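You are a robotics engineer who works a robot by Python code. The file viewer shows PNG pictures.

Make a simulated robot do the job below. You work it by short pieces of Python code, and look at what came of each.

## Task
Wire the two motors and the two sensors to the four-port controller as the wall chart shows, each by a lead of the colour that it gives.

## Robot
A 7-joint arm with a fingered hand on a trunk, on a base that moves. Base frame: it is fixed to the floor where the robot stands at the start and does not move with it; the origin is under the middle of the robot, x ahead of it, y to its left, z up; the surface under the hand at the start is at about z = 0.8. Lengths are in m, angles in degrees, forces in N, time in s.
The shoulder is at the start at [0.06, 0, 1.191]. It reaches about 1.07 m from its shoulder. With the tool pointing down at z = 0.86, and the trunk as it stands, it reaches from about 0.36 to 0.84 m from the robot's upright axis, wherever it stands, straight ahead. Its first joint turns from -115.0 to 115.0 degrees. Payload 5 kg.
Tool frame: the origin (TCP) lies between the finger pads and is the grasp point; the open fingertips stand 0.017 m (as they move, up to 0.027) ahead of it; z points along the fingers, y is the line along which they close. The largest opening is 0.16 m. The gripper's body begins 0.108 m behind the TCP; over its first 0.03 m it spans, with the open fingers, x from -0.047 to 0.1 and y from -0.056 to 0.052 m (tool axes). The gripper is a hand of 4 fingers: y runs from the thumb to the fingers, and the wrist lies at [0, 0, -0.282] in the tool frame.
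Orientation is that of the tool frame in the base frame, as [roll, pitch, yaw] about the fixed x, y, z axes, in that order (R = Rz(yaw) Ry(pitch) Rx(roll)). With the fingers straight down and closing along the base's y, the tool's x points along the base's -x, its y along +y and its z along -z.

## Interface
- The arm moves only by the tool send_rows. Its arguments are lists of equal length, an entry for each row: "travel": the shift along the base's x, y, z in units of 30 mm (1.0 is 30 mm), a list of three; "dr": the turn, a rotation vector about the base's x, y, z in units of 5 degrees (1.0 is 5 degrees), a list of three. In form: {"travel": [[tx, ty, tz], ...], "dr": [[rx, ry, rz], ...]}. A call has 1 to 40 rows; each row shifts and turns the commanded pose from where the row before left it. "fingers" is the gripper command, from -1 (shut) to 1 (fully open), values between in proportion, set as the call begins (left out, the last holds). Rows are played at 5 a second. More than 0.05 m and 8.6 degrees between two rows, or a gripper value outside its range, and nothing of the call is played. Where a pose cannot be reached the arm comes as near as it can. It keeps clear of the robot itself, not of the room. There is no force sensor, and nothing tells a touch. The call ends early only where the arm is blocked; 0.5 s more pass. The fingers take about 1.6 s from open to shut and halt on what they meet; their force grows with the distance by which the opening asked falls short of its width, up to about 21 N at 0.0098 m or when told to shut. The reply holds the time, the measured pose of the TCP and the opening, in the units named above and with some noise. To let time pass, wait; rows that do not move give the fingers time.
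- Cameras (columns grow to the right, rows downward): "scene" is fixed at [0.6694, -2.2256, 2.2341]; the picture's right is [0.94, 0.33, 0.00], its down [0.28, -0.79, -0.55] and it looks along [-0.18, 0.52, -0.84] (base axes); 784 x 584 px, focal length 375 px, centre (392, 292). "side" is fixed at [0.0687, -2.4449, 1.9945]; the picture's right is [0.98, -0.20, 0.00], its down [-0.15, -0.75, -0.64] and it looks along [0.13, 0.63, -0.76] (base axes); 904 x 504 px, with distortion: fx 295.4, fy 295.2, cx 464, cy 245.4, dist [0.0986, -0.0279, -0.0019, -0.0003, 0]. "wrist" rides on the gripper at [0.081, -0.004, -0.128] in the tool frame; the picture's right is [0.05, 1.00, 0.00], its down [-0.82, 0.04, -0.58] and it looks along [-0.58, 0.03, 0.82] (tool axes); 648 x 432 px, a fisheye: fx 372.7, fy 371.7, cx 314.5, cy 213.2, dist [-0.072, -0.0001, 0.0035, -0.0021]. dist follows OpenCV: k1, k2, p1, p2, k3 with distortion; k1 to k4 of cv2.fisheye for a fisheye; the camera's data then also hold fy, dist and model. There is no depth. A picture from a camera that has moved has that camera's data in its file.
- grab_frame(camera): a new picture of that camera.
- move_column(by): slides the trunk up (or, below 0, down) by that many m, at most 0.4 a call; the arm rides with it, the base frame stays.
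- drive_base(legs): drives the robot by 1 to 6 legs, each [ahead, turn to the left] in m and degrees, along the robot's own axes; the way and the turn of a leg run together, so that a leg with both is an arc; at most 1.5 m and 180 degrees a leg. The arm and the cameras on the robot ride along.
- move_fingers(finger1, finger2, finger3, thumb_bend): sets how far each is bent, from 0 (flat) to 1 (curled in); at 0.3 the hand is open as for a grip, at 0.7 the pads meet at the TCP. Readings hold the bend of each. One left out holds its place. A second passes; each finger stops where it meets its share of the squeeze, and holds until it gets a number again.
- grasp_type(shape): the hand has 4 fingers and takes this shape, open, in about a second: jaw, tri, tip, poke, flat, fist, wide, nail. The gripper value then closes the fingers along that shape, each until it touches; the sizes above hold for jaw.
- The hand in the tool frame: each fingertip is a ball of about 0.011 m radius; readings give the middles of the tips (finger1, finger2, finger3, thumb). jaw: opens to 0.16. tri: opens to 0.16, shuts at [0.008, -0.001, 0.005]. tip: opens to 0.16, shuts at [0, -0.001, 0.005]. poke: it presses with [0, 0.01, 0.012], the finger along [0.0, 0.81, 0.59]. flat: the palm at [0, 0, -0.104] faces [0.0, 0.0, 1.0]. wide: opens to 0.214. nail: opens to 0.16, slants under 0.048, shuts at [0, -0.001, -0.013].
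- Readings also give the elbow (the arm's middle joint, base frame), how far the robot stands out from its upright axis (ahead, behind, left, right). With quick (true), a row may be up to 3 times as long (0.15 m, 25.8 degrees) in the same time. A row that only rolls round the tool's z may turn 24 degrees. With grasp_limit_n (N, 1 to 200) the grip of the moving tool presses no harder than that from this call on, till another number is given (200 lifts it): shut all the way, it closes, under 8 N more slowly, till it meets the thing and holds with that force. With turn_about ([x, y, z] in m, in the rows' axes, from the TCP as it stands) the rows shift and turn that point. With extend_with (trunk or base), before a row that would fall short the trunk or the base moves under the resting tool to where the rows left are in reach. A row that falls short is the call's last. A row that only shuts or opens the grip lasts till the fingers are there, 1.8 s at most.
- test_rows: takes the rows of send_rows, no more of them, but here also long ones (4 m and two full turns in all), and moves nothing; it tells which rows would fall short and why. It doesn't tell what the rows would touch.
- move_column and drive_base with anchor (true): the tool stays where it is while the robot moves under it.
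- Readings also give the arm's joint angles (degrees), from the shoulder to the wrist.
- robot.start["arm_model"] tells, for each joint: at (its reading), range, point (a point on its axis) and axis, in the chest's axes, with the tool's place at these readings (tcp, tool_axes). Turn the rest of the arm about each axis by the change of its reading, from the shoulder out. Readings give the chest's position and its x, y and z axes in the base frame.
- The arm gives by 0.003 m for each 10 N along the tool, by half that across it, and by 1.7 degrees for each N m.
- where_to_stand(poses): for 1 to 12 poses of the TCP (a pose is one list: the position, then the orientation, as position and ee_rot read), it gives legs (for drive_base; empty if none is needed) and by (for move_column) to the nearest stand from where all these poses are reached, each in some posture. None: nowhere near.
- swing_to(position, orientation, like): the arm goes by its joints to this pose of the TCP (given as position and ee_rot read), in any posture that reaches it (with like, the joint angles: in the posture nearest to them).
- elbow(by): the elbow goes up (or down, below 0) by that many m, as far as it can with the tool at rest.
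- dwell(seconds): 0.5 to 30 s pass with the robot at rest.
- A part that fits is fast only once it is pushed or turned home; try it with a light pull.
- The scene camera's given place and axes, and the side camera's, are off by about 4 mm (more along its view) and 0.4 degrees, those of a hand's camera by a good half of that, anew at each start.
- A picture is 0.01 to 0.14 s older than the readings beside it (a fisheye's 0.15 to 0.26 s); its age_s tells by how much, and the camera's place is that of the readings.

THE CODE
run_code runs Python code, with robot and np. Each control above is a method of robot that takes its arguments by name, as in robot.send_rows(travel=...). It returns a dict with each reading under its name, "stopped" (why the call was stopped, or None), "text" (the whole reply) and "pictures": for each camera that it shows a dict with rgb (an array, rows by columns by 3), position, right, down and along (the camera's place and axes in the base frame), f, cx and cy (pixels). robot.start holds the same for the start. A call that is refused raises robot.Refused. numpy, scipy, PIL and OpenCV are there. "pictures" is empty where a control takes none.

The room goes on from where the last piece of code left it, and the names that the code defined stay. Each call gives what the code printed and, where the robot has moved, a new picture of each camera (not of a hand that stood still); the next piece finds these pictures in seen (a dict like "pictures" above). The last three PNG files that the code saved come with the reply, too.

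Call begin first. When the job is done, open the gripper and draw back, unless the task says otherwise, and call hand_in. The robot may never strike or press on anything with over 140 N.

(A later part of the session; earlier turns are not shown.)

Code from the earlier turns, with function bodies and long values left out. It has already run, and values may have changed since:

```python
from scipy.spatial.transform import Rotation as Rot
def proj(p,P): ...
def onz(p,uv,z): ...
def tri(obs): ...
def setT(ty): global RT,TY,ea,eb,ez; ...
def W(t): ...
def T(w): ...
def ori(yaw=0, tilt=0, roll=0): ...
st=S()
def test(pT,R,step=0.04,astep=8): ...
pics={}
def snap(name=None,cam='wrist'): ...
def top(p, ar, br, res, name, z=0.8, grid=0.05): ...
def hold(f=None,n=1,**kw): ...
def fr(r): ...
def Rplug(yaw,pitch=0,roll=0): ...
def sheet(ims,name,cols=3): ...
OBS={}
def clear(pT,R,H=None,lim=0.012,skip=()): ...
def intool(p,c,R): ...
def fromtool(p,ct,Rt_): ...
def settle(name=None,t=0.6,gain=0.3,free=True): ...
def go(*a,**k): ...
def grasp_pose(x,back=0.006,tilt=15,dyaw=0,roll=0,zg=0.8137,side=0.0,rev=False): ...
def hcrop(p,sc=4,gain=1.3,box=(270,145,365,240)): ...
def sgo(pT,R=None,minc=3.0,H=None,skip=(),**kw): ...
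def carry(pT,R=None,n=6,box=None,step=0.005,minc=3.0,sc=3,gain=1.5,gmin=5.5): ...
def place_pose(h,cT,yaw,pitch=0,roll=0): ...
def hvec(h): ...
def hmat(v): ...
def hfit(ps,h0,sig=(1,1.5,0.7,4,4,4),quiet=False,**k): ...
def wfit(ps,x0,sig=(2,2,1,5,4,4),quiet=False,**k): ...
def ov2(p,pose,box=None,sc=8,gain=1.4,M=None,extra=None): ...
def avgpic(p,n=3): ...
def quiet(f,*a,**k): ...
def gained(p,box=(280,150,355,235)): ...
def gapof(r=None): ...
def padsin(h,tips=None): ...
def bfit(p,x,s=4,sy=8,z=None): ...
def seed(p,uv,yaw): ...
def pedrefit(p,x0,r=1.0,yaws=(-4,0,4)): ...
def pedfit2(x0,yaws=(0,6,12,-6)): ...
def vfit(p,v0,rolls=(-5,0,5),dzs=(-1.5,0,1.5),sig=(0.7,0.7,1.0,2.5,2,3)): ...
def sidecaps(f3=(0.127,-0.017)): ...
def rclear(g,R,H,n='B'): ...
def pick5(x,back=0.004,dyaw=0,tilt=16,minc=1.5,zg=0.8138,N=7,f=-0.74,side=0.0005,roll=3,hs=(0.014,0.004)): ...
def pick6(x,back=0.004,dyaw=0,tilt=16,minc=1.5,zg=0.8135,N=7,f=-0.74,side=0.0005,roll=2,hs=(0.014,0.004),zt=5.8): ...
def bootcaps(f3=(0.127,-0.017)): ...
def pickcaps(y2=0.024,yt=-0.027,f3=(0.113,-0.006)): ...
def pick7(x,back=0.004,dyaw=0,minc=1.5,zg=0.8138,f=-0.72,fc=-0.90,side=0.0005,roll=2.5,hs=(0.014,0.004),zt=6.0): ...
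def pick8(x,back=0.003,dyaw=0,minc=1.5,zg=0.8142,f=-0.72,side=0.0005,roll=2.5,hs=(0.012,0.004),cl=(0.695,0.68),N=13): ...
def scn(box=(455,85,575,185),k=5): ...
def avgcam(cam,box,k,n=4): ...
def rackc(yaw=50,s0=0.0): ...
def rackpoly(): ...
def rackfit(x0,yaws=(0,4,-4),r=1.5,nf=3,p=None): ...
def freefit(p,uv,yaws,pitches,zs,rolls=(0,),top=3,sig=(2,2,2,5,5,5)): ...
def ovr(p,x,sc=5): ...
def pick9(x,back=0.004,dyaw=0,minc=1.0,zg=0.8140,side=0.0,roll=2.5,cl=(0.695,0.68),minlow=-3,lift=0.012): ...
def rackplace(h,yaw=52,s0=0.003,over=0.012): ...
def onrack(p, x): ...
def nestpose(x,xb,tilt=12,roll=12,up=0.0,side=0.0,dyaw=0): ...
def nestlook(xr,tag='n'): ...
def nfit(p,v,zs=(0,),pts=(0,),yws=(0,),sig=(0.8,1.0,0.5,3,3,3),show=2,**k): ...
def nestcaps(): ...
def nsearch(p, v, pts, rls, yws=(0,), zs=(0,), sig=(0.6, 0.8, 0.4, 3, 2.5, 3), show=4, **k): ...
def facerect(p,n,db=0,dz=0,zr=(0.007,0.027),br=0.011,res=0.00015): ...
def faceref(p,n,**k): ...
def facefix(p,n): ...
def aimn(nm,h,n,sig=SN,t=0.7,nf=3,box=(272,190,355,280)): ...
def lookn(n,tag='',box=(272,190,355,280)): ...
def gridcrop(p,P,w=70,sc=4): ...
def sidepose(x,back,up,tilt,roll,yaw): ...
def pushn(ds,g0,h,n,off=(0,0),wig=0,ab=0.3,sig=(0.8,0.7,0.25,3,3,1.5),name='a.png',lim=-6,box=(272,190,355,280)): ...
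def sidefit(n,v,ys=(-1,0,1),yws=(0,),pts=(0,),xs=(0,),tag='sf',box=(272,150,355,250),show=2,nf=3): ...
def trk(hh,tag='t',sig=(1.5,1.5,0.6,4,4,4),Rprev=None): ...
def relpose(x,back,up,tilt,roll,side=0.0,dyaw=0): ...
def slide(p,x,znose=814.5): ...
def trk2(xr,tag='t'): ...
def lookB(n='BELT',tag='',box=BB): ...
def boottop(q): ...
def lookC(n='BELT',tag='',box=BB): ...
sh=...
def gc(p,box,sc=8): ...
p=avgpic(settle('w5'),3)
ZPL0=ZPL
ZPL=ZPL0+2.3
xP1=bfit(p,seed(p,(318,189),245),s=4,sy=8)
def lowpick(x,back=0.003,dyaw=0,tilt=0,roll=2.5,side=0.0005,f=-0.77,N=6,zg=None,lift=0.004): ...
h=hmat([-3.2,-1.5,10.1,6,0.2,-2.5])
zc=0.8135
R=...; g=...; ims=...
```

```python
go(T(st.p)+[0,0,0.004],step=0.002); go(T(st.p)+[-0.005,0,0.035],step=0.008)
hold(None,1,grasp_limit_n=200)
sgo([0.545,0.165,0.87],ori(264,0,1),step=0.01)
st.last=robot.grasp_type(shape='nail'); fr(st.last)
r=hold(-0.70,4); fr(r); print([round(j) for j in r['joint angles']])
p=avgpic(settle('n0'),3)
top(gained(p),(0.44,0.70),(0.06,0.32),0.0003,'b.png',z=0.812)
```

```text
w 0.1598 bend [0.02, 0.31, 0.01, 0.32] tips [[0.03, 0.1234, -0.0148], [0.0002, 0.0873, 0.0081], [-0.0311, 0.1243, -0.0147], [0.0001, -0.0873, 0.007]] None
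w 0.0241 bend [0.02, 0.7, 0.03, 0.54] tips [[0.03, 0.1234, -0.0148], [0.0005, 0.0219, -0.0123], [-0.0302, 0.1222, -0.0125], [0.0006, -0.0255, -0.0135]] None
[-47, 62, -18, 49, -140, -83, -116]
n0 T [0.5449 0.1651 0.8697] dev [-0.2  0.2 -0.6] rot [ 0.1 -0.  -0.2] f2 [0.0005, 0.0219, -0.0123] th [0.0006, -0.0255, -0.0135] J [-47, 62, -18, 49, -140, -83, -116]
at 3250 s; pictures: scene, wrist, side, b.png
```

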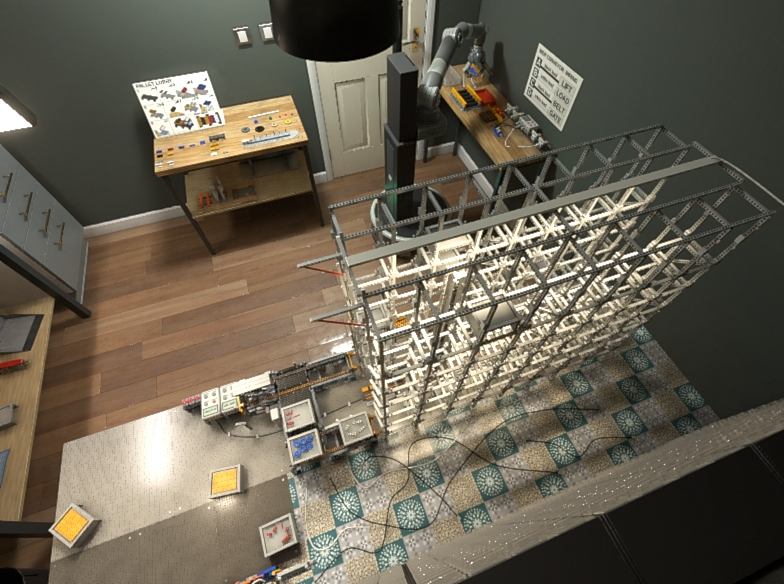

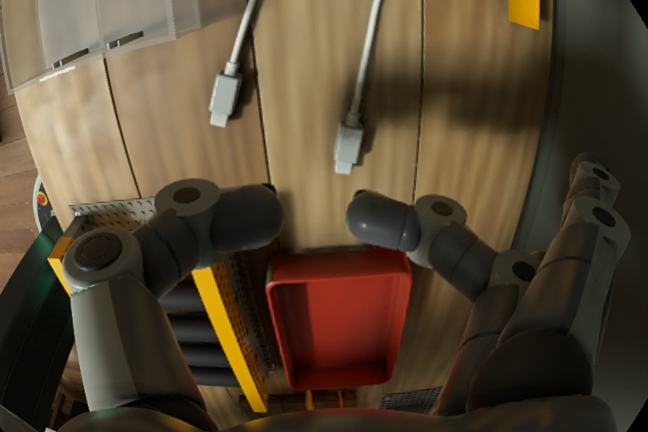

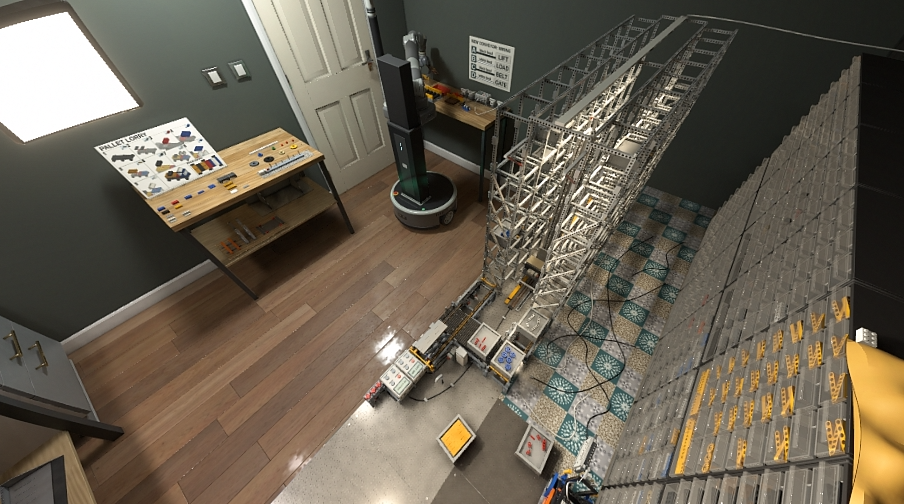

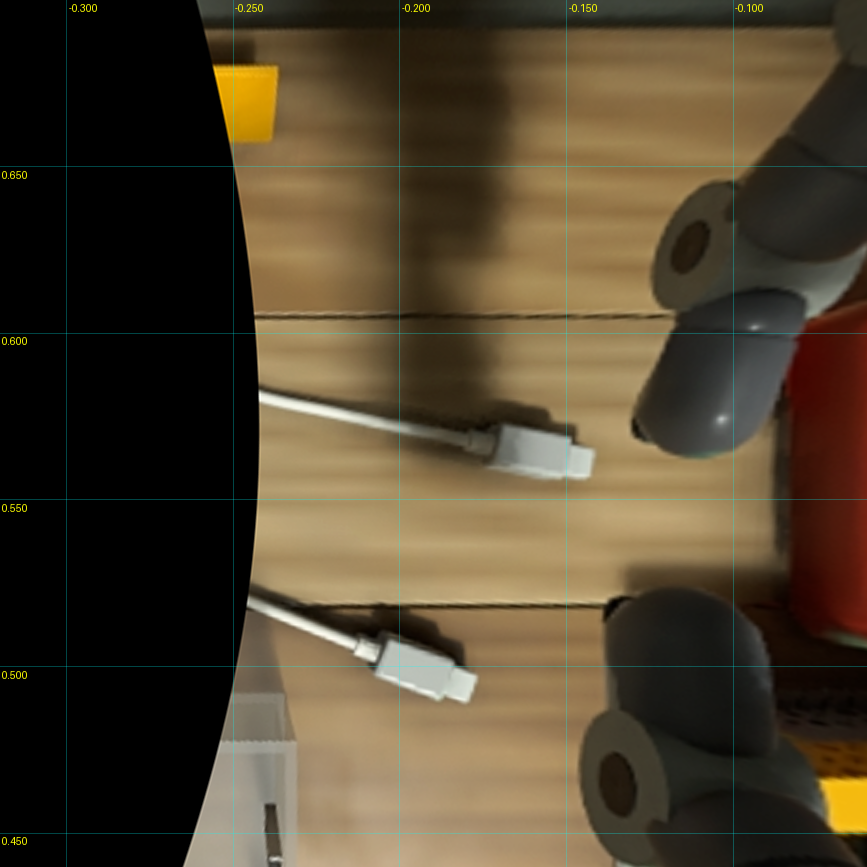

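```python
x=bfit(p,seed(p,(349,143),259),s=4,sy=4); xP2=bfit(p,seed(p,(225,95),250),s=4,sy=4)
NB=(160,110,400,270); ims=[]
def nail_pose(x,z,back=0.002,tilt=0,dyaw=0,roll=0,side=0.0):
    Rp=Rplug(x[3]); g=T(W(np.array(x[:3])/1000)+Rp@np.array([-back,side,0])); g[2]=z
    R=ori(x[3]+dyaw,tilt,roll)
    return g-T(R@np.array([0,-0.0018,-0.0135])),R
for z in (0.838,0.824,0.819):
    g,R=nail_pose(x,z,back=0.002,dyaw=8,roll=1.5); go(g,R,step=0.008 if z>0.83 else 0.003,astep=4); p=avgpic(settle('n2',gain=0.3 if z>0.83 else 0,free=z>0.82),2); x=bfit(p,x,s=2,sy=0)
    h0=intool(p,W(x[:3]/1000),Rplug(*x[3:])); print(np.round(hvec(h0),1),*padsin(h0))
    ims.append(ov2(gained(p),fromtool(p,*h0),box=NB,sc=2,gain=1.0))
sheet(ims,'a.png',3)
```

```text
bfit [564.7 161.7 810.  259.1] grey 0.33 n 59 med 0.21
bfit [500.4 196.3 810.  248. ] grey 0.34 n 48 med 0.17
n2 T [0.567  0.1634 0.8242] dev [-0.3 -0.3 -0.8] rot [-0.1 -0.2  0. ] f2 [0.0005, 0.0219, -0.0123] th [0.0006, -0.0255, -0.0135] J [-45, 68, -18, 44, -140, -82, -120]
bfit [565.6 162.9 810.  257.7] grey 0.32 n 56 med 0.12
[-0.5 -1.8 14.1  0.2 -9.4 -1.8] [-4.8 22.4 27.1] [  2.9 -24.4  26.9]
n2 T [0.5678 0.1642 0.8104] dev [-0.8 -1.  -0.4] rot [-0.2 -0.1 -0.1] f2 [0.0005, 0.0219, -0.0123] th [0.0006, -0.0255, -0.0135] J [-45, 69, -18, 43, -140, -81, -119]
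bfit [565.4 163.1 810.  257.7] grey 0.33 n 55 med 0.15
[-1.3 -2.4  0.3  0.  -7.9 -1.6] [-5.1 23.4 13.3] [  1.4 -23.5  13.2]
n2 T [0.5678 0.1644 0.8053] dev [-0.1 -0.6 -0.3] rot [-0.2 -0.1 -0.1] f2 [0.0005, 0.0219, -0.0123] th [0.0006, -0.0255, -0.0135] J [-45, 70, -18, 43, -140, -81, -119]
bfit [565.3 163.1 810.  258.7] grey 0.36 n 55 med 0.22
[-1.5 -2.3 -4.8  0.  -6.9 -1.6] [-4.8 23.5  8.2] [  0.7 -23.6   8.1]
at 3256 s; pictures: scene, wrist, side, a.png
```

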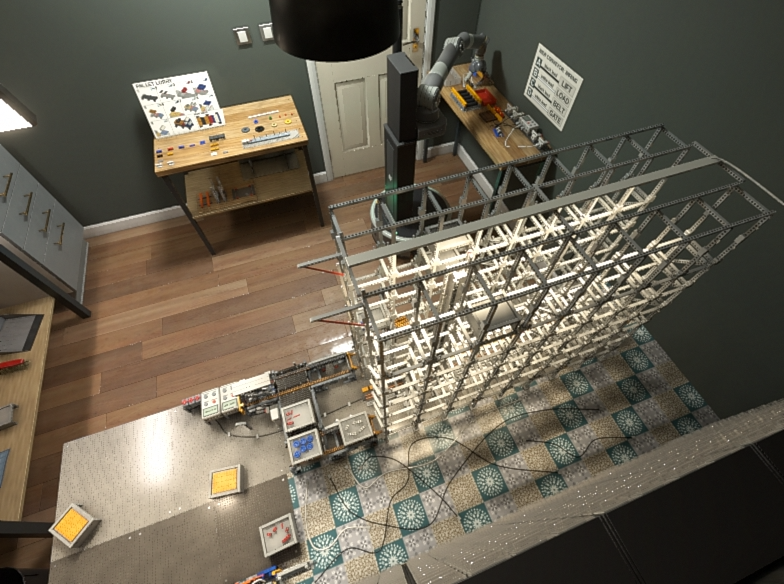

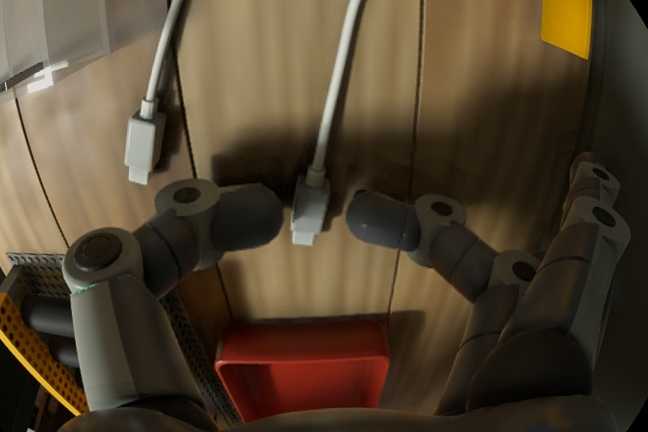

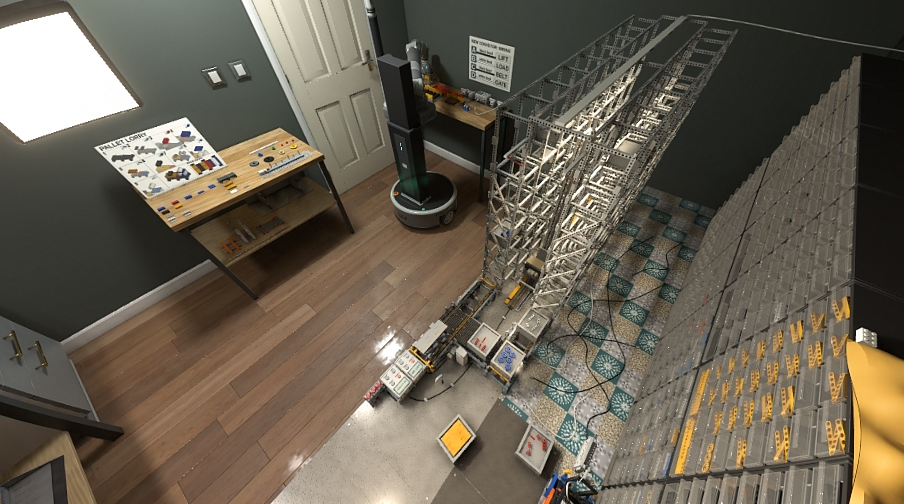

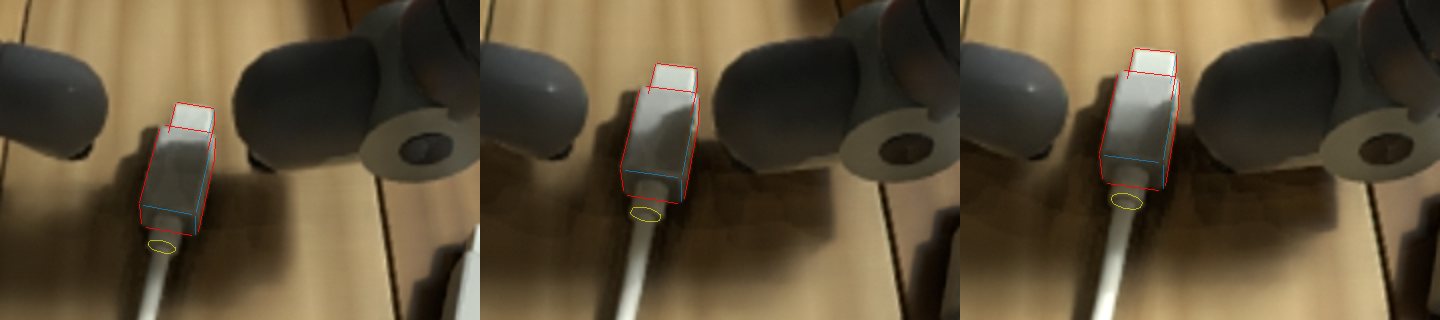

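```python
ims=[]
for z in (0.8168,0.8158,0.8148):
    g,R=nail_pose(x,z,back=0.003,dyaw=6,roll=1.5); go(g,R,step=0.001,astep=2); p=settle('n2',gain=0,free=False)
    if p['dev'][2]>0.4: break
x=bfit(p,x,s=1,sy=0); h0=intool(p,W(x[:3]/1000),Rplug(*x[3:])); print(np.round(hvec(h0),1),*padsin(h0))
NB=(250,160,385,260); ims.append(hcrop(gained(p),3,1.0,NB))
r=hold(-1,1,grasp_limit_n=5); fr(r); ims.append(hcrop(gained(snap()),3,1.0,NB))
r=go(T(st.p)+[0,0,0.008],step=0.004); fr(r); ims.append(hcrop(gained(snap()),3,1.0,NB))
r=go(T(st.p)+[0,0,0.012],step=0.006); fr(r); p=avgpic(settle('n3'),2); ims.append(hcrop(gained(p),3,1.0,NB))
sheet(ims,'a.png',4)
```

```text
n2 T [0.5681 0.1662 0.8027] dev [ 0.1  0.4 -0.7] rot [-0.3 -0.1 -0.1] f2 [0.0005, 0.0219, -0.0123] th [0.0006, -0.0255, -0.0135] J [-45, 70, -18, 42, -140, -81, -118]
n2 T [0.5681 0.1662 0.8026] dev [0.1 0.4 0.3] rot [-0.3 -0.1 -0.1] f2 [0.0005, 0.0219, -0.0123] th [0.0006, -0.0255, -0.0135] J [-45, 70, -18, 42, -140, -81, -118]
n2 T [0.5681 0.1656 0.8017] dev [ 0.1 -0.2  0.3] rot [-0.2 -0.1 -0.2] f2 [0.0005, 0.0219, -0.0123] th [0.0006, -0.0255, -0.0135] J [-45, 71, -18, 42, -140, -81, -118]
bfit [565.2 162.5 810.  259.3] grey 0.38 n 49 med 0.19
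[-3.4 -2.4 -8.4 -0.1 -5.3 -1.6] [-6.1 23.7  4.6] [ -1.9 -23.5   4.4]
w 0.0092 bend [0.12, 0.73, 0.12, 0.58] tips [[0.0303, 0.1129, -0.0046], [0.0001, 0.0132, -0.0127], [-0.03, 0.1119, -0.0052], [0.0006, -0.0192, -0.0142]] None
w 0.0081 bend [0.22, 0.73, 0.22, 0.58] tips [[0.03, 0.1008, 0.0014], [0.0001, 0.0132, -0.0127], [-0.0308, 0.1004, 0.0006], [0.0006, -0.0192, -0.0142]] None
w 0.0081 bend [0.22, 0.73, 0.22, 0.58] tips [[0.0298, 0.1003, 0.0008], [0.0001, 0.0132, -0.0127], [-0.0308, 0.1004, 0.0006], [0.0006, -0.0192, -0.0142]] None
n3 T [0.5678 0.1655 0.8216] dev [-0.4 -0.6  0.6] rot [-0.1 -0.  -0.2] f2 [0.0001, 0.0132, -0.0127] th [0.0006, -0.0192, -0.0142] J [-45, 69, -19, 43, -139, -82, -117]
at 3263 s; pictures: scene, wrist, side, a.png
```

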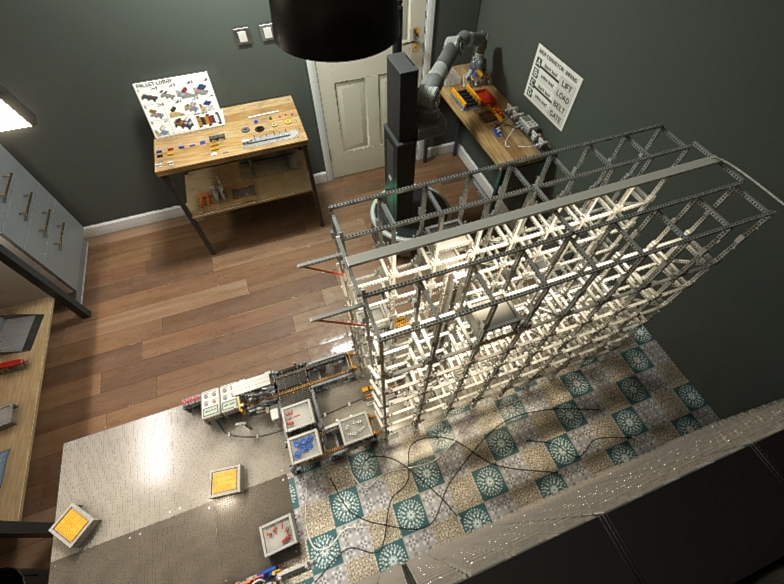

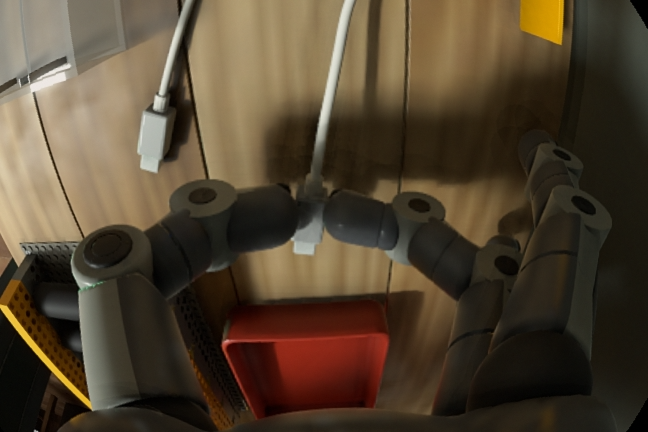

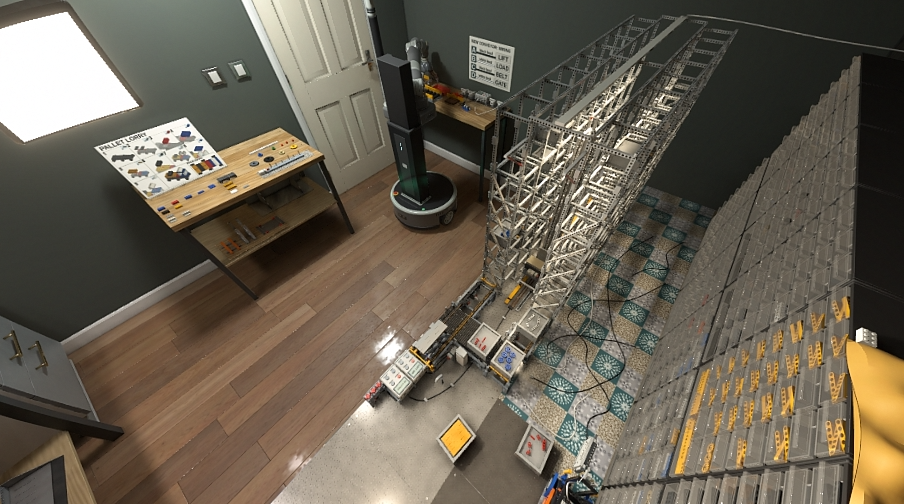

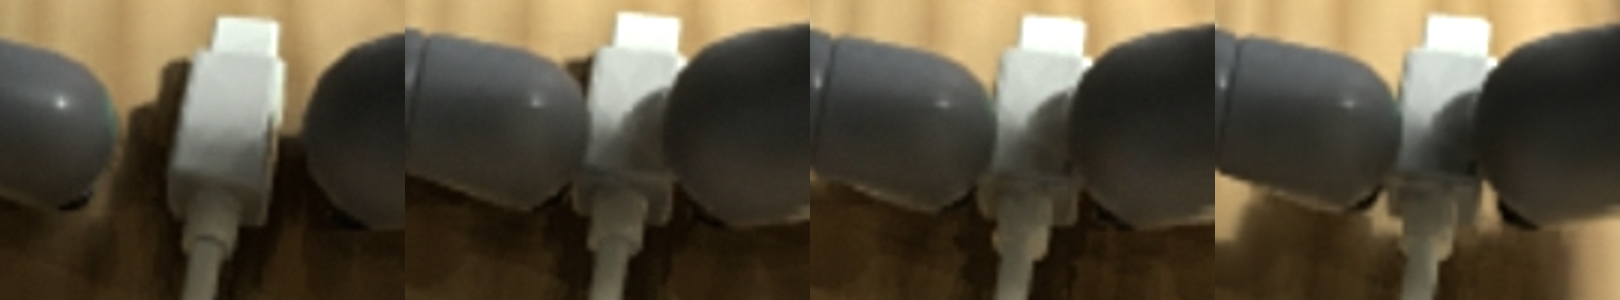

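```python
sheet([gc(pics['n0'],(255,235,325,295),6),gc(pics['n3'],(210,290,280,350),6),gc(pics['w2'],(262,225,332,285),6),gc(pics['w1'],(160,80,230,140),6),
       gc(pics['n0'],(365,235,435,295),6),gc(pics['n3'],(340,285,410,345),6),gc(pics['w2'],(345,220,415,280),6),gc(pics['w1'],(160,160,230,220),6)],'a.png',4)
```

```text
at 3263 s; pictures: a.png
```

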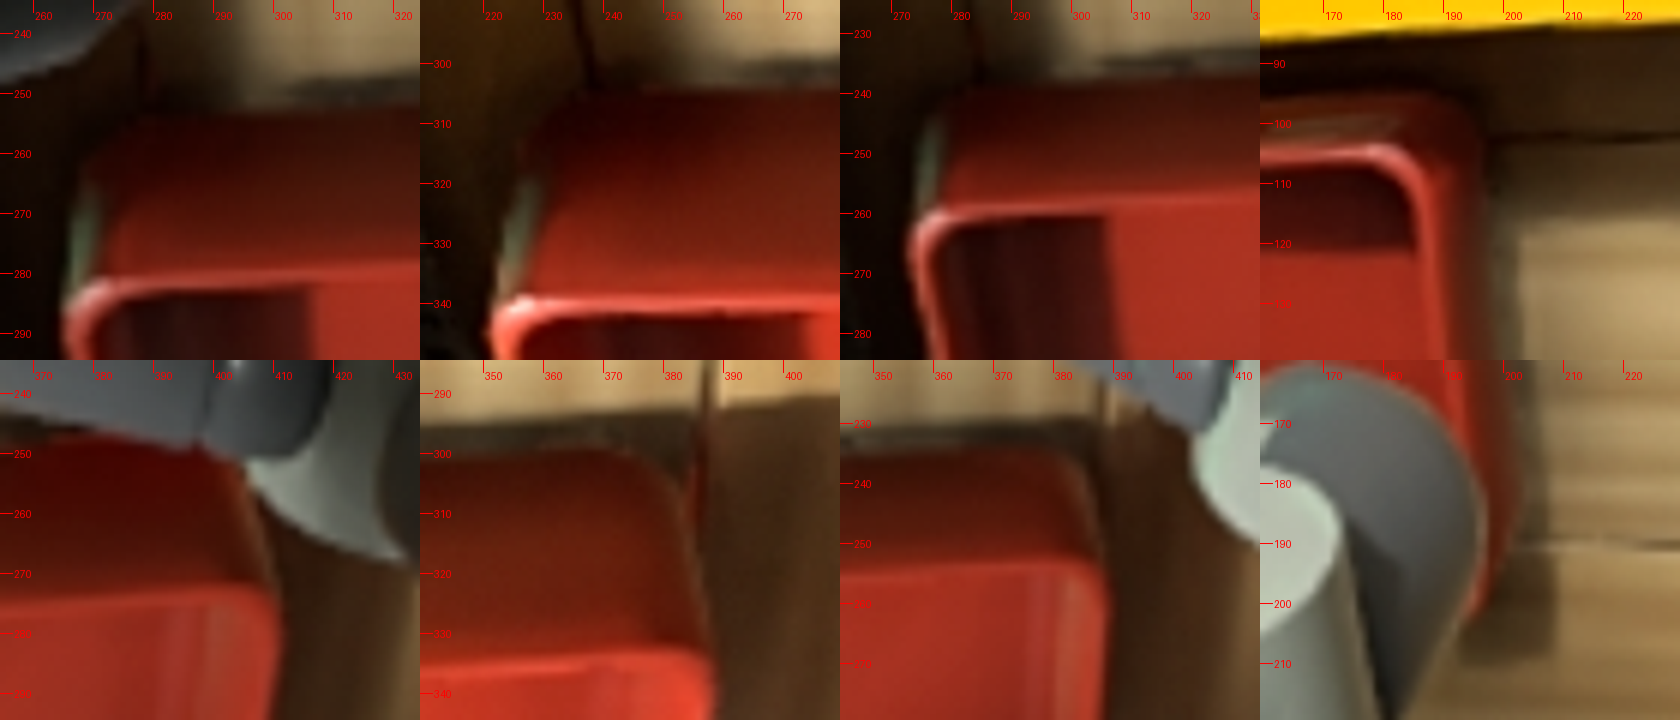

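```python
X,e=tri([(pics['n0'],np.array((266.0,283.5))),(pics['n3'],np.array((222.5,340.5))),(pics['w2'],np.array((273.5,260.3))),(pics['w1'],np.array((186.5,105)))]); print(np.round(T(X),4),e)
X,e=tri([(pics['n0'],np.array((410.5,272))),(pics['n3'],np.array((387.5,333))),(pics['w2'],np.array((388,252.7)))]); print(np.round(T(X),4),e)
for k,uv in [('n0',(330,252)),('n3',(300,302)),('w2',(330,237.3))]: print(k,'base',np.round(T(onz(pics[k],np.array(uv,float),0.8045)),4))
for k,uv in [('n0',(330,278)),('n3',(300,338.3)),('w2',(330,257)),('w1',(188.5,125))]: print(k,'rim',[np.round(T(onz(pics[k],np.array(uv,float),z)),4)[:2] for z in (0.828,0.834,0.84)])
```

```text
[0.5095 0.0762 0.8316] [array([ 0.2, -1.1]), array([-2.3,  1.3]), array([ 1.8, -0.4]), array([-0.4, -0.4])]
[0.6049 0.0745 0.829 ] [array([-0. ,  0.2]), array([-1.3,  0.2]), array([ 0.9, -0.3])]
n0 base [0.5523 0.0759 0.8045]
n3 base [0.556  0.0793 0.8045]
w2 base [0.5561 0.0751 0.8045]
n0 rim [array([0.551 , 0.0738]), array([0.5508, 0.0799]), array([0.5507, 0.086 ])]
n3 rim [array([0.5555, 0.074 ]), array([0.556 , 0.0825]), array([0.5566, 0.091 ])]
w2 rim [array([0.5551, 0.0729]), array([0.5551, 0.0784]), array([0.5551, 0.0838])]
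w1 rim [array([0.5292, 0.0757]), array([0.5269, 0.0778]), array([0.5245, 0.0799])]
at 3263 s; pictures: none, as the robot has not moved
```

```python
OBS['tray']=(np.array([0.557,0.0,0.8165]),np.array([0.048,0.0775,0.0145]),np.eye(3))
OBS['conv']=(np.array([0.425,0.012,0.825]),np.array([0.066,0.113,0.023]),np.eye(3))
p=pics['n3']; h=hfit([gained(p)],hmat([-3.4,-3,-7,0,-5,-1.6]),sig=(1,1,0.5,3,2,1.5))
def carry2(pT,R,n=3,box=(130,60,420,300),step=0.004,gmin=5.5):
    p0=T(st.p); Ra=st.R; rv=Rot.from_matrix(R@Ra.T).as_rotvec(); ims=[]; G=[]
    for k in range(1,n+1):
        r=go(p0+(np.asarray(pT)-p0)*k/n,Rot.from_rotvec(rv*k/n).as_matrix()@Ra,step=step,astep=1.5); G.append(gapof(r)); ims.append(hcrop(gained(snap()),1,1.0,box))
        if G[-1]<gmin: print('LOST?'); break
    print('gaps',G); carry.ok=G[-1]>=gmin; return ims
g,R=place_pose(h,[0.565,0.125,0.842],261,7); print(test(g,R)[:30])
ims=carry2(g,R,n=2)
if carry.ok:
    g,R=place_pose(h,[0.563,0.076,0.842],263,10); ims+=carry2(g,R,n=2)
p=avgpic(settle('n4'),2); sheet(ims,'a.png',4)
```

```text
hand xyz,pitch,yaw,roll [-4.59 -2.13 -7.12  0.95 -4.56 -0.16] sd [0.34 0.05 0.43 0.68 0.22 0.84] n 37 med 0.22
every row is in reach
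fingerti
gaps [np.float64(8.4), np.float64(8.4)]
gaps [np.float64(8.4), np.float64(8.4)]
n4 T [0.5654 0.0795 0.8344] dev [0.5 0.4 0.4] rot [ 0.2  0.2 -0. ] f2 [0.0001, 0.0132, -0.0127] th [0.0006, -0.0192, -0.0142] J [-44, 64, -21, 51, -141, -87, -122]
at 3270 s; pictures: scene, wrist, side, a.png
```

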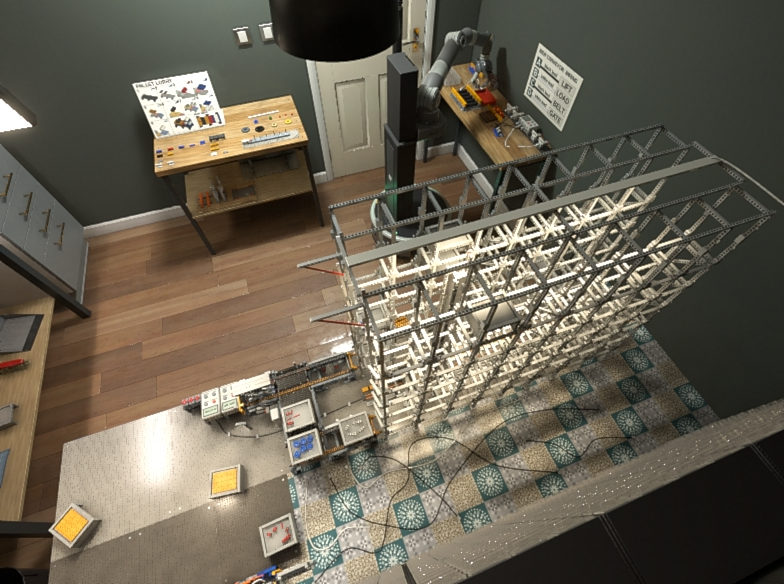

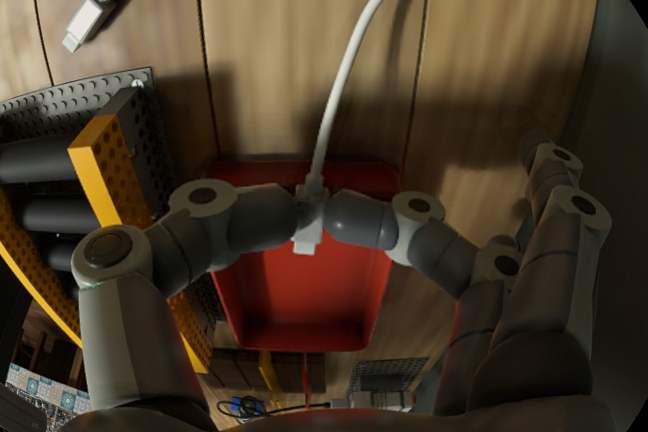

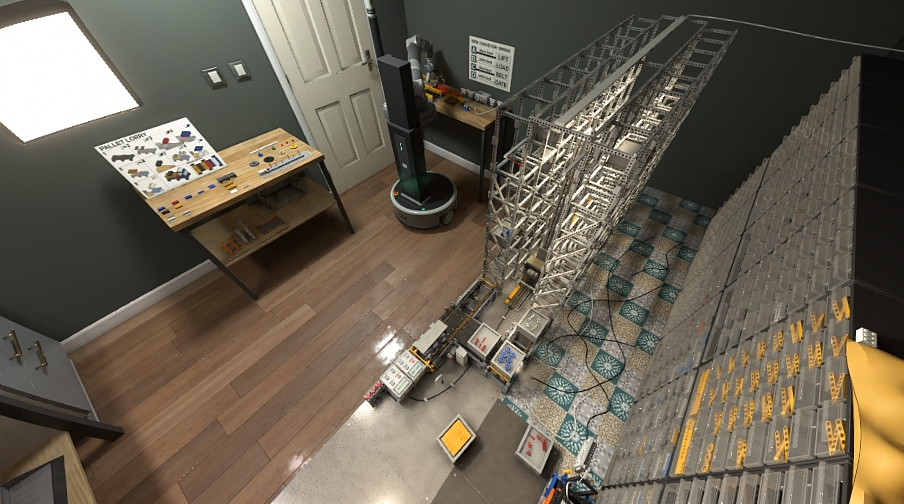

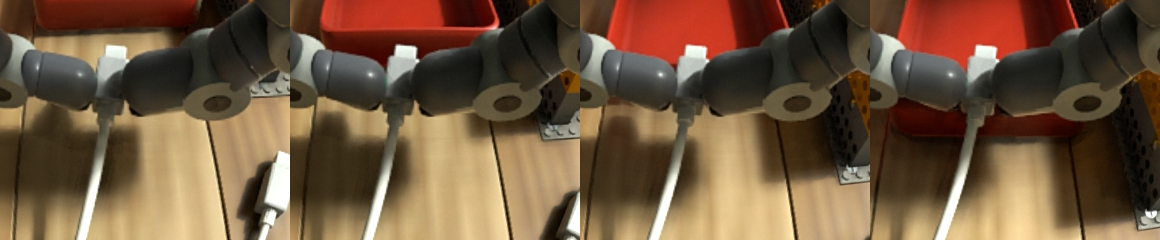

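```python
h=hfit([gained(p)],h,sig=(0.7,1,0.3,3,2,1.5))
rimpoly=np.array([W([a_,0.0765,0.8305]) for a_ in np.linspace(0.512,0.602,8)])
g,R=place_pose(h,[0.563,0.0815,0.839],258,11); go(g,R,step=0.002,astep=1.5)
g,R=place_pose(h,[0.563,0.0815,0.8358],258,11); go(g,R,step=0.001)
p=avgpic(settle('n5',gain=0,free=False),2); ims=[ov2(gained(p),fromtool(p,*h),box=(230,140,400,280),sc=4,gain=1.0,extra=[rimpoly])]
r=hold(-0.80,3,grasp_limit_n=200); print(gapof(),r['bend'])
p=avgpic(settle('n6',gain=0,free=False),2); ims.append(ov2(gained(p),fromtool(p,*h),box=(230,140,400,280),sc=4,gain=1.0,extra=[rimpoly]))
sheet(ims,'a.png',2)
```

```text
hand xyz,pitch,yaw,roll [-4.75 -2.36 -7.02 -0.17 -3.88  1.18] sd [0.25 0.05 0.28 0.67 0.23 0.84] n 35 med 0.12
n5 T [0.5654 0.0848 0.8273] dev [-0.2  0.3 -0.6] rot [ 0.1 -0.3  0.1] f2 [0.0001, 0.0132, -0.0127] th [0.0006, -0.0192, -0.0142] J [-43, 68, -21, 44, -139, -94, -112]
13.6 [0.04, 0.71, 0.03, 0.57]
n6 T [0.5654 0.0848 0.8273] dev [-0.2  0.3 -0.6] rot [ 0.1 -0.3  0.1] f2 [0.0002, 0.017, -0.0125] th [0.0001, -0.0206, -0.0139] J [-43, 68, -21, 44, -139, -94, -112]
at 3276 s; pictures: scene, wrist, side, a.png
```

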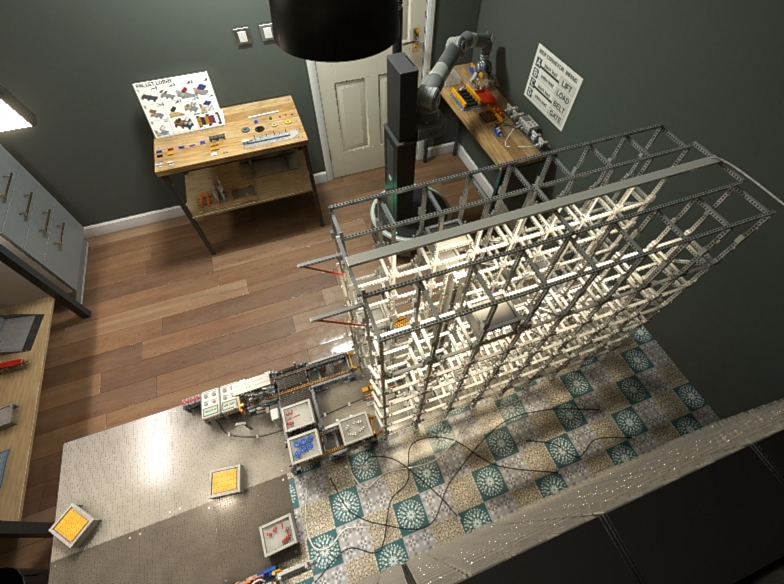

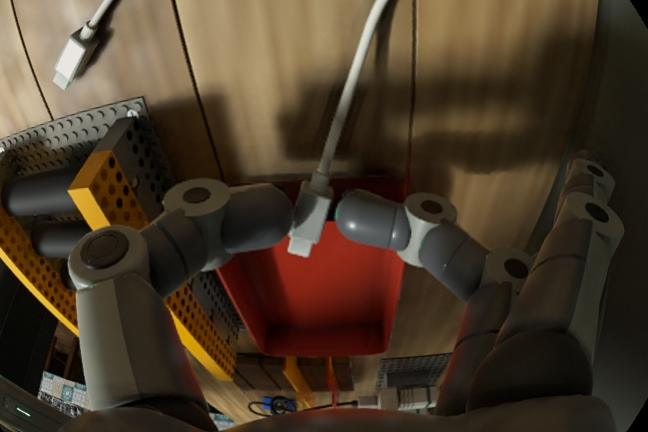

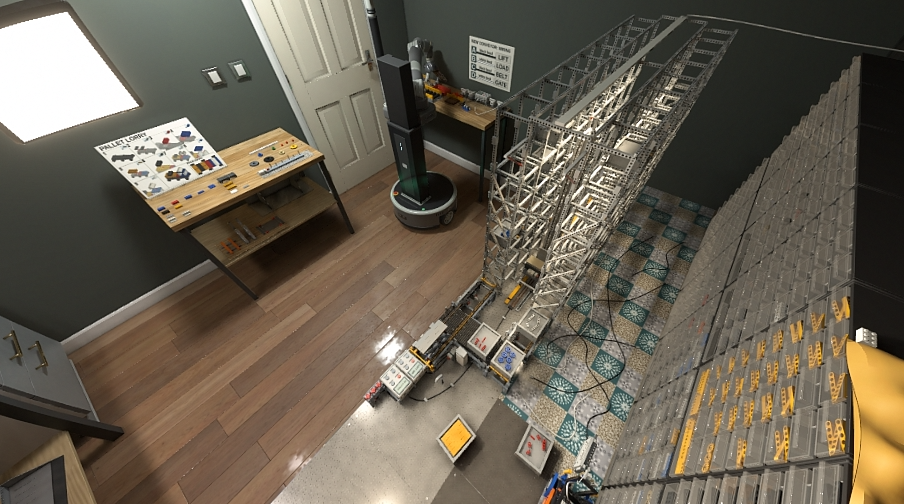

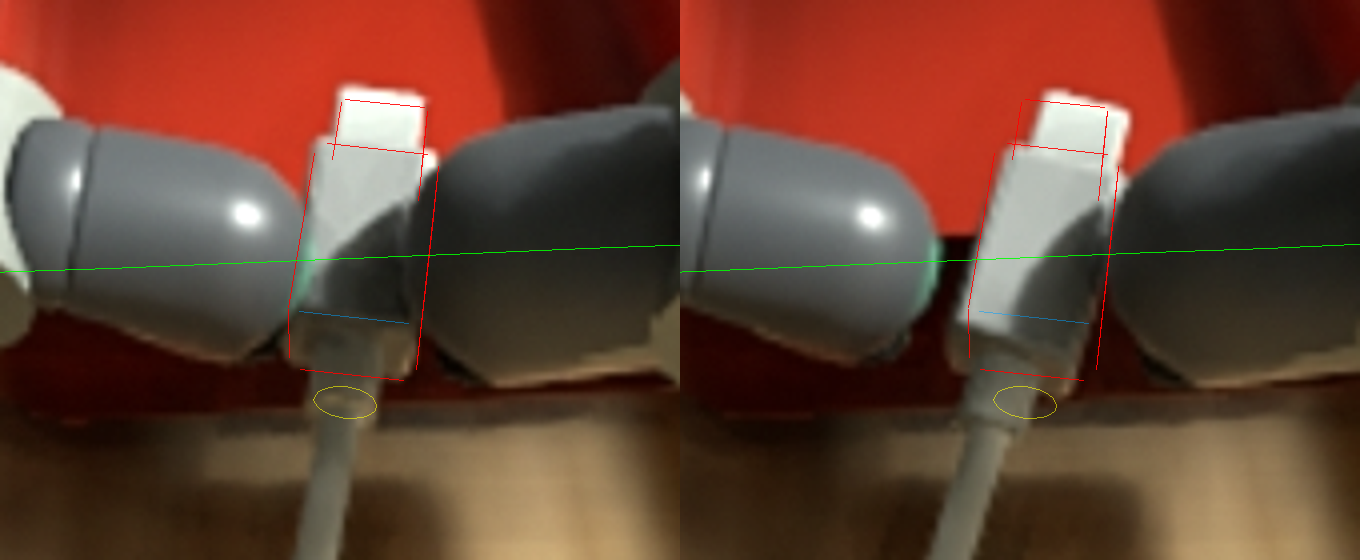

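```python
ims=[]
for f in (-0.75,-0.68):
    r=hold(f,3,grasp_limit_n=200); print(gapof(),r['bend'])
    p=avgpic(settle('n7',gain=0,free=False),2); ims.append(ov2(gained(p),fromtool(p,*h),box=(240,150,390,280),sc=4,gain=1.0,extra=[rimpoly]))
st.last=robot.dwell(seconds=3); p=avgpic(settle('n8',gain=0,free=False),2)
x=freefit(p,(312,212),(248,253),(12,18,24),(836,),top=2)
ims.append(ov2(gained(p),(W(x[:3]/1000),Rplug(*x[3:])),box=(240,150,390,280),sc=4,gain=1.0,extra=[rimpoly]))
sheet(ims,'a.png',3)
```

```text
18.5 [0.02, 0.71, 0.01, 0.56]
n7 T [0.5654 0.0848 0.8273] dev [-0.2  0.3 -0.6] rot [ 0.1 -0.3  0.1] f2 [0.0008, 0.0195, -0.0108] th [-0.0001, -0.023, -0.014] J [-43, 68, -21, 44, -139, -94, -112]
24.8 [0.02, 0.69, 0.01, 0.54]
n7 T [0.5654 0.0848 0.8273] dev [-0.2  0.3 -0.6] rot [ 0.1 -0.3  0.1] f2 [-0.0002, 0.0229, -0.0113] th [-0.0005, -0.0259, -0.0133] J [-43, 68, -21, 44, -139, -94, -112]
n8 T [0.5654 0.0848 0.8273] dev [-0.2  0.3 -0.6] rot [ 0.1 -0.3  0.1] f2 [-0.0002, 0.0229, -0.0113] th [-0.0005, -0.0259, -0.0133] J [-43, 68, -21, 44, -139, -94, -112]
  s 71 n 15 [564.5  84.3 836.1 254.7  24.2   4.8]
  s 60 n 18 [565.   84.5 837.  253.5  18.    4.7]
at 3283 s; pictures: scene, wrist, side, a.png
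```

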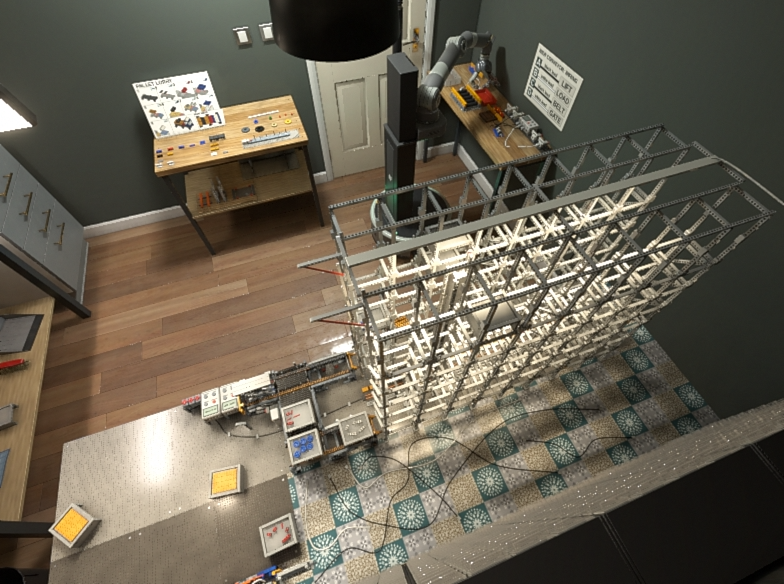

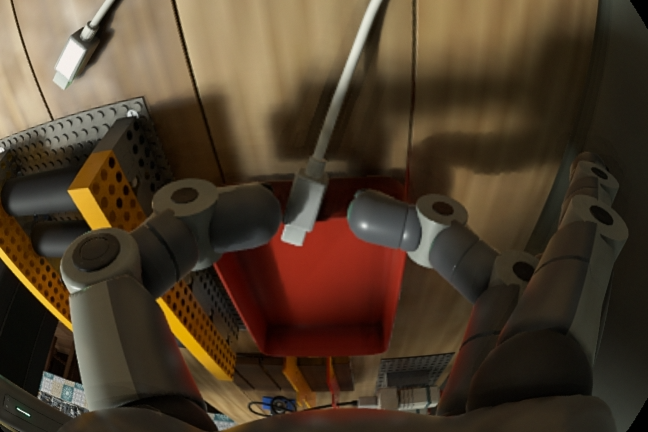

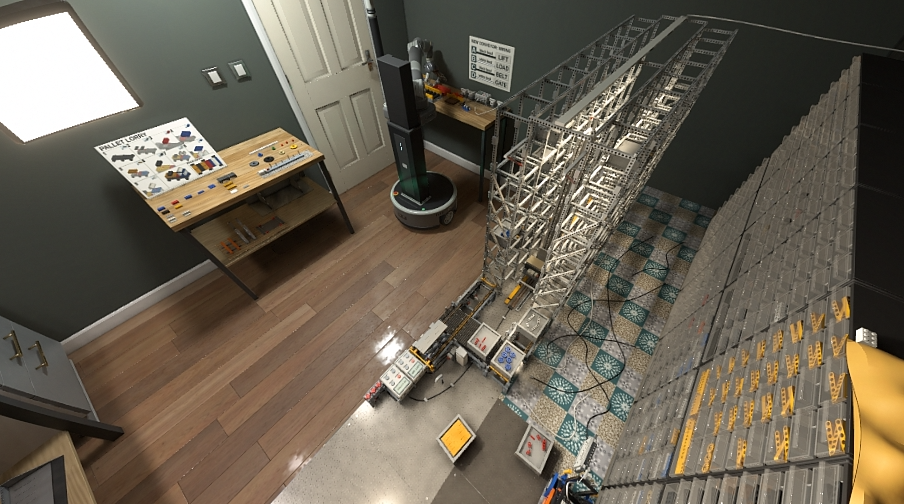

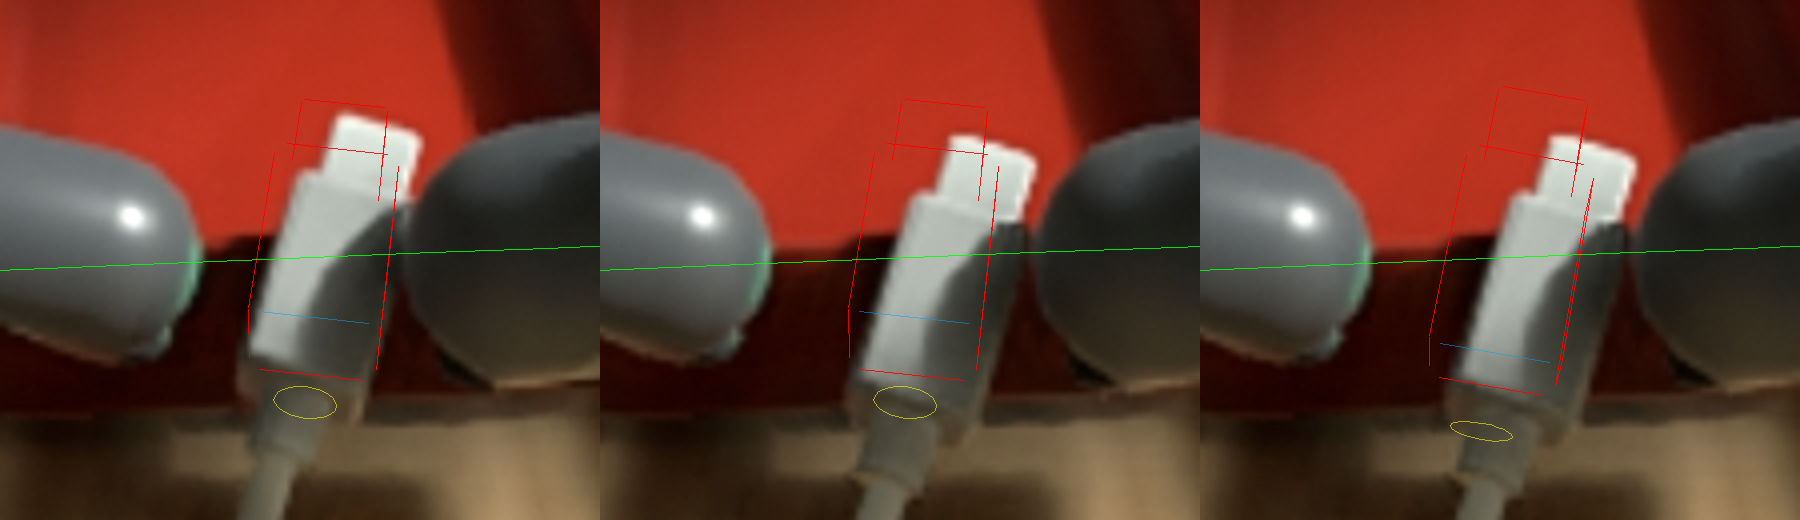

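```python
x=freefit(p,(306,204),(244,249),(10,16,22),(835,837),top=4)
def onrim(p,x):
    # slide along the ray until the body's underside rests on the tray's rim
    uv=proj(p,W(np.array(x[:3])/1000)); best=None
    for z in np.arange(0.828,0.842,0.0002):
        c=T(onz(p,uv,z)); Rp=RT.T@Rplug(*x[3:]); q=c+Rp@np.array([0,0,-0.00555]); s=(0.0755-q[1])/Rp[1,0]; e=q[2]+s*Rp[2,0]-0.8305
        if best is None or abs(e)<best[0]: best=(abs(e),c,s)
    print('rim at x=%.1f'%(best[2]*1000)); return np.r_[best[1]*1000,x[3:]]
x=onrim(p,x); x=wfit([gained(p)],x,sig=(1,1,0.1,3,3,3),srs=(2,1.5,1.2))
hh=intool(p,W(x[:3]/1000),Rplug(*x[3:])); print(np.round(hvec(hh),1),*padsin(hh))
sheet([ov2(gained(p),(W(x[:3]/1000),Rplug(*x[3:])),box=(260,150,370,260),sc=6,gain=1.0,extra=[rimpoly])],'a.png',1)
```

```text
s 169 n 56 [561.   85.7 831.3 247.8  20.4   6.8]
  s 168 n 56 [560.9  85.6 831.3 247.8  20.3   6.8]
  s 157 n 54 [561.   85.9 831.6 247.8  20.    6.8]
  s 157 n 54 [561.1  86.2 831.8 247.8  19.4   6.9]
rim at x=10.2
world abz,yaw,pitch,roll [561.11  86.3  831.98 247.86  19.45   7.02] sd [0.05 0.14 0.1  0.21 0.62 0.48] n 53 med 0.18
[  0.   -4.6  -4.7   8.7 -13.5   3.9] [-5.3 27.4  4.7] [  6.7 -19.7   9.8]
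at 3283 s; pictures: a.png
```

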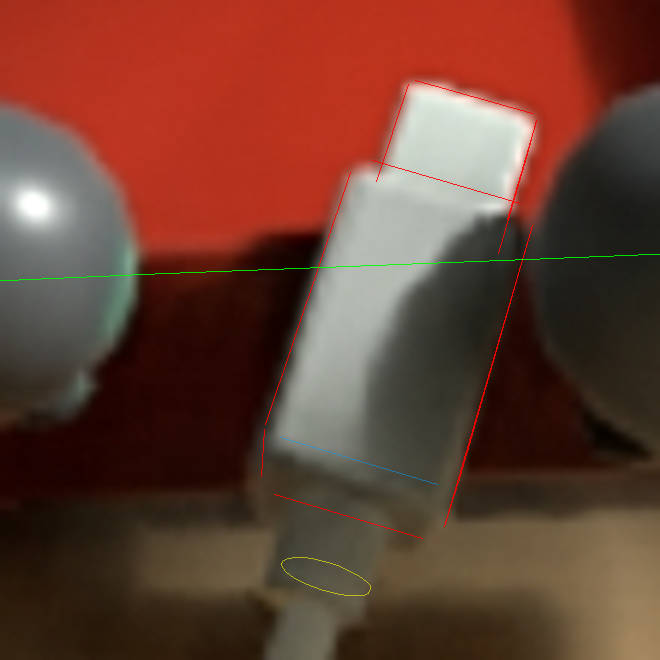

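```python
xT=x.copy()
go(T(st.p)+[-0.0012,0,0],step=0.001); go(T(st.p)+[0,0.002,0.02],step=0.003); go(T(st.p)+[-0.012,0.005,0.04],step=0.01)
st.last=robot.grasp_type(shape='tip'); r=hold(-0.72,4,grasp_limit_n=200); fr(r)
g1,R1=relpose(xT,0.0065,0.0005,0,4)
Ht=pickcaps(y2=0.021,yt=-0.025,f3=(0.124,-0.014))
for tl,dy in ((0,0),(5,0),(0,5),(5,5)):
    g1,R1=relpose(xT,0.0065,0.0005,tl,4,dyaw=dy); print(tl,dy,round(np.linalg.norm(W(g1)+R1@np.array([0,0,-0.282])-sh),3),clear(g1,R1,Ht),clear(g1,R1,pickcaps(y2=0.015,yt=-0.016,f3=(0.10,0.001))))
p=avgpic(settle('t0'),3); x=wfit([gained(p)],xT,sig=(2,2,0.2,3,3,3))
sheet([ovr(p,x)],'a.png',1)
```

```text
w 0.0228 bend [0.02, 0.65, 0.01, 0.64] tips [[0.03, 0.1234, -0.0149], [0.0002, 0.0208, 0.0055], [-0.03, 0.1252, -0.0148], [0.0003, -0.0236, 0.0037]] None
0 0 0.787 {'f1/wall': 8.6, 'f2/tray': -4.8, 'th/tray': 10.2} {'f2/tray': -2.7, 'th/tray': 7.1}
5 0 0.807 {'f1/wall': 8.2, 'f2/tray': -4.9, 'th/tray': 10.3} {'f2/tray': -2.7, 'th/tray': 7.1}
0 5 0.786 {'f1/wall': 7.7, 'f2/tray': -3.0, 'th/tray': 8.4} {'f2/tray': -1.4, 'th/tray': 5.9}
5 5 0.805 {'f1/wall': 7.4, 'f2/tray': -3.2, 'th/tray': 8.4} {'f1/table': 11.6, 'f2/tray': -1.5, 'th/tray': 5.9}
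t0 T [0.5519 0.0916 0.888 ] dev [-0.9  0.2  0.1] rot [ 0.2 -0.2  0.1] f2 [0.0002, 0.0208, 0.0055] th [0.0003, -0.0236, 0.0037] J [-45, 63, -21, 45, -137, -100, -109]
world abz,yaw,pitch,roll [560.62  90.05 831.96 246.85  20.24   9.16] sd [0.08 0.21 0.2  0.68 2.14 0.8 ] n 32 med 0.16
at 3292 s; pictures: scene, wrist, side, a.png
```

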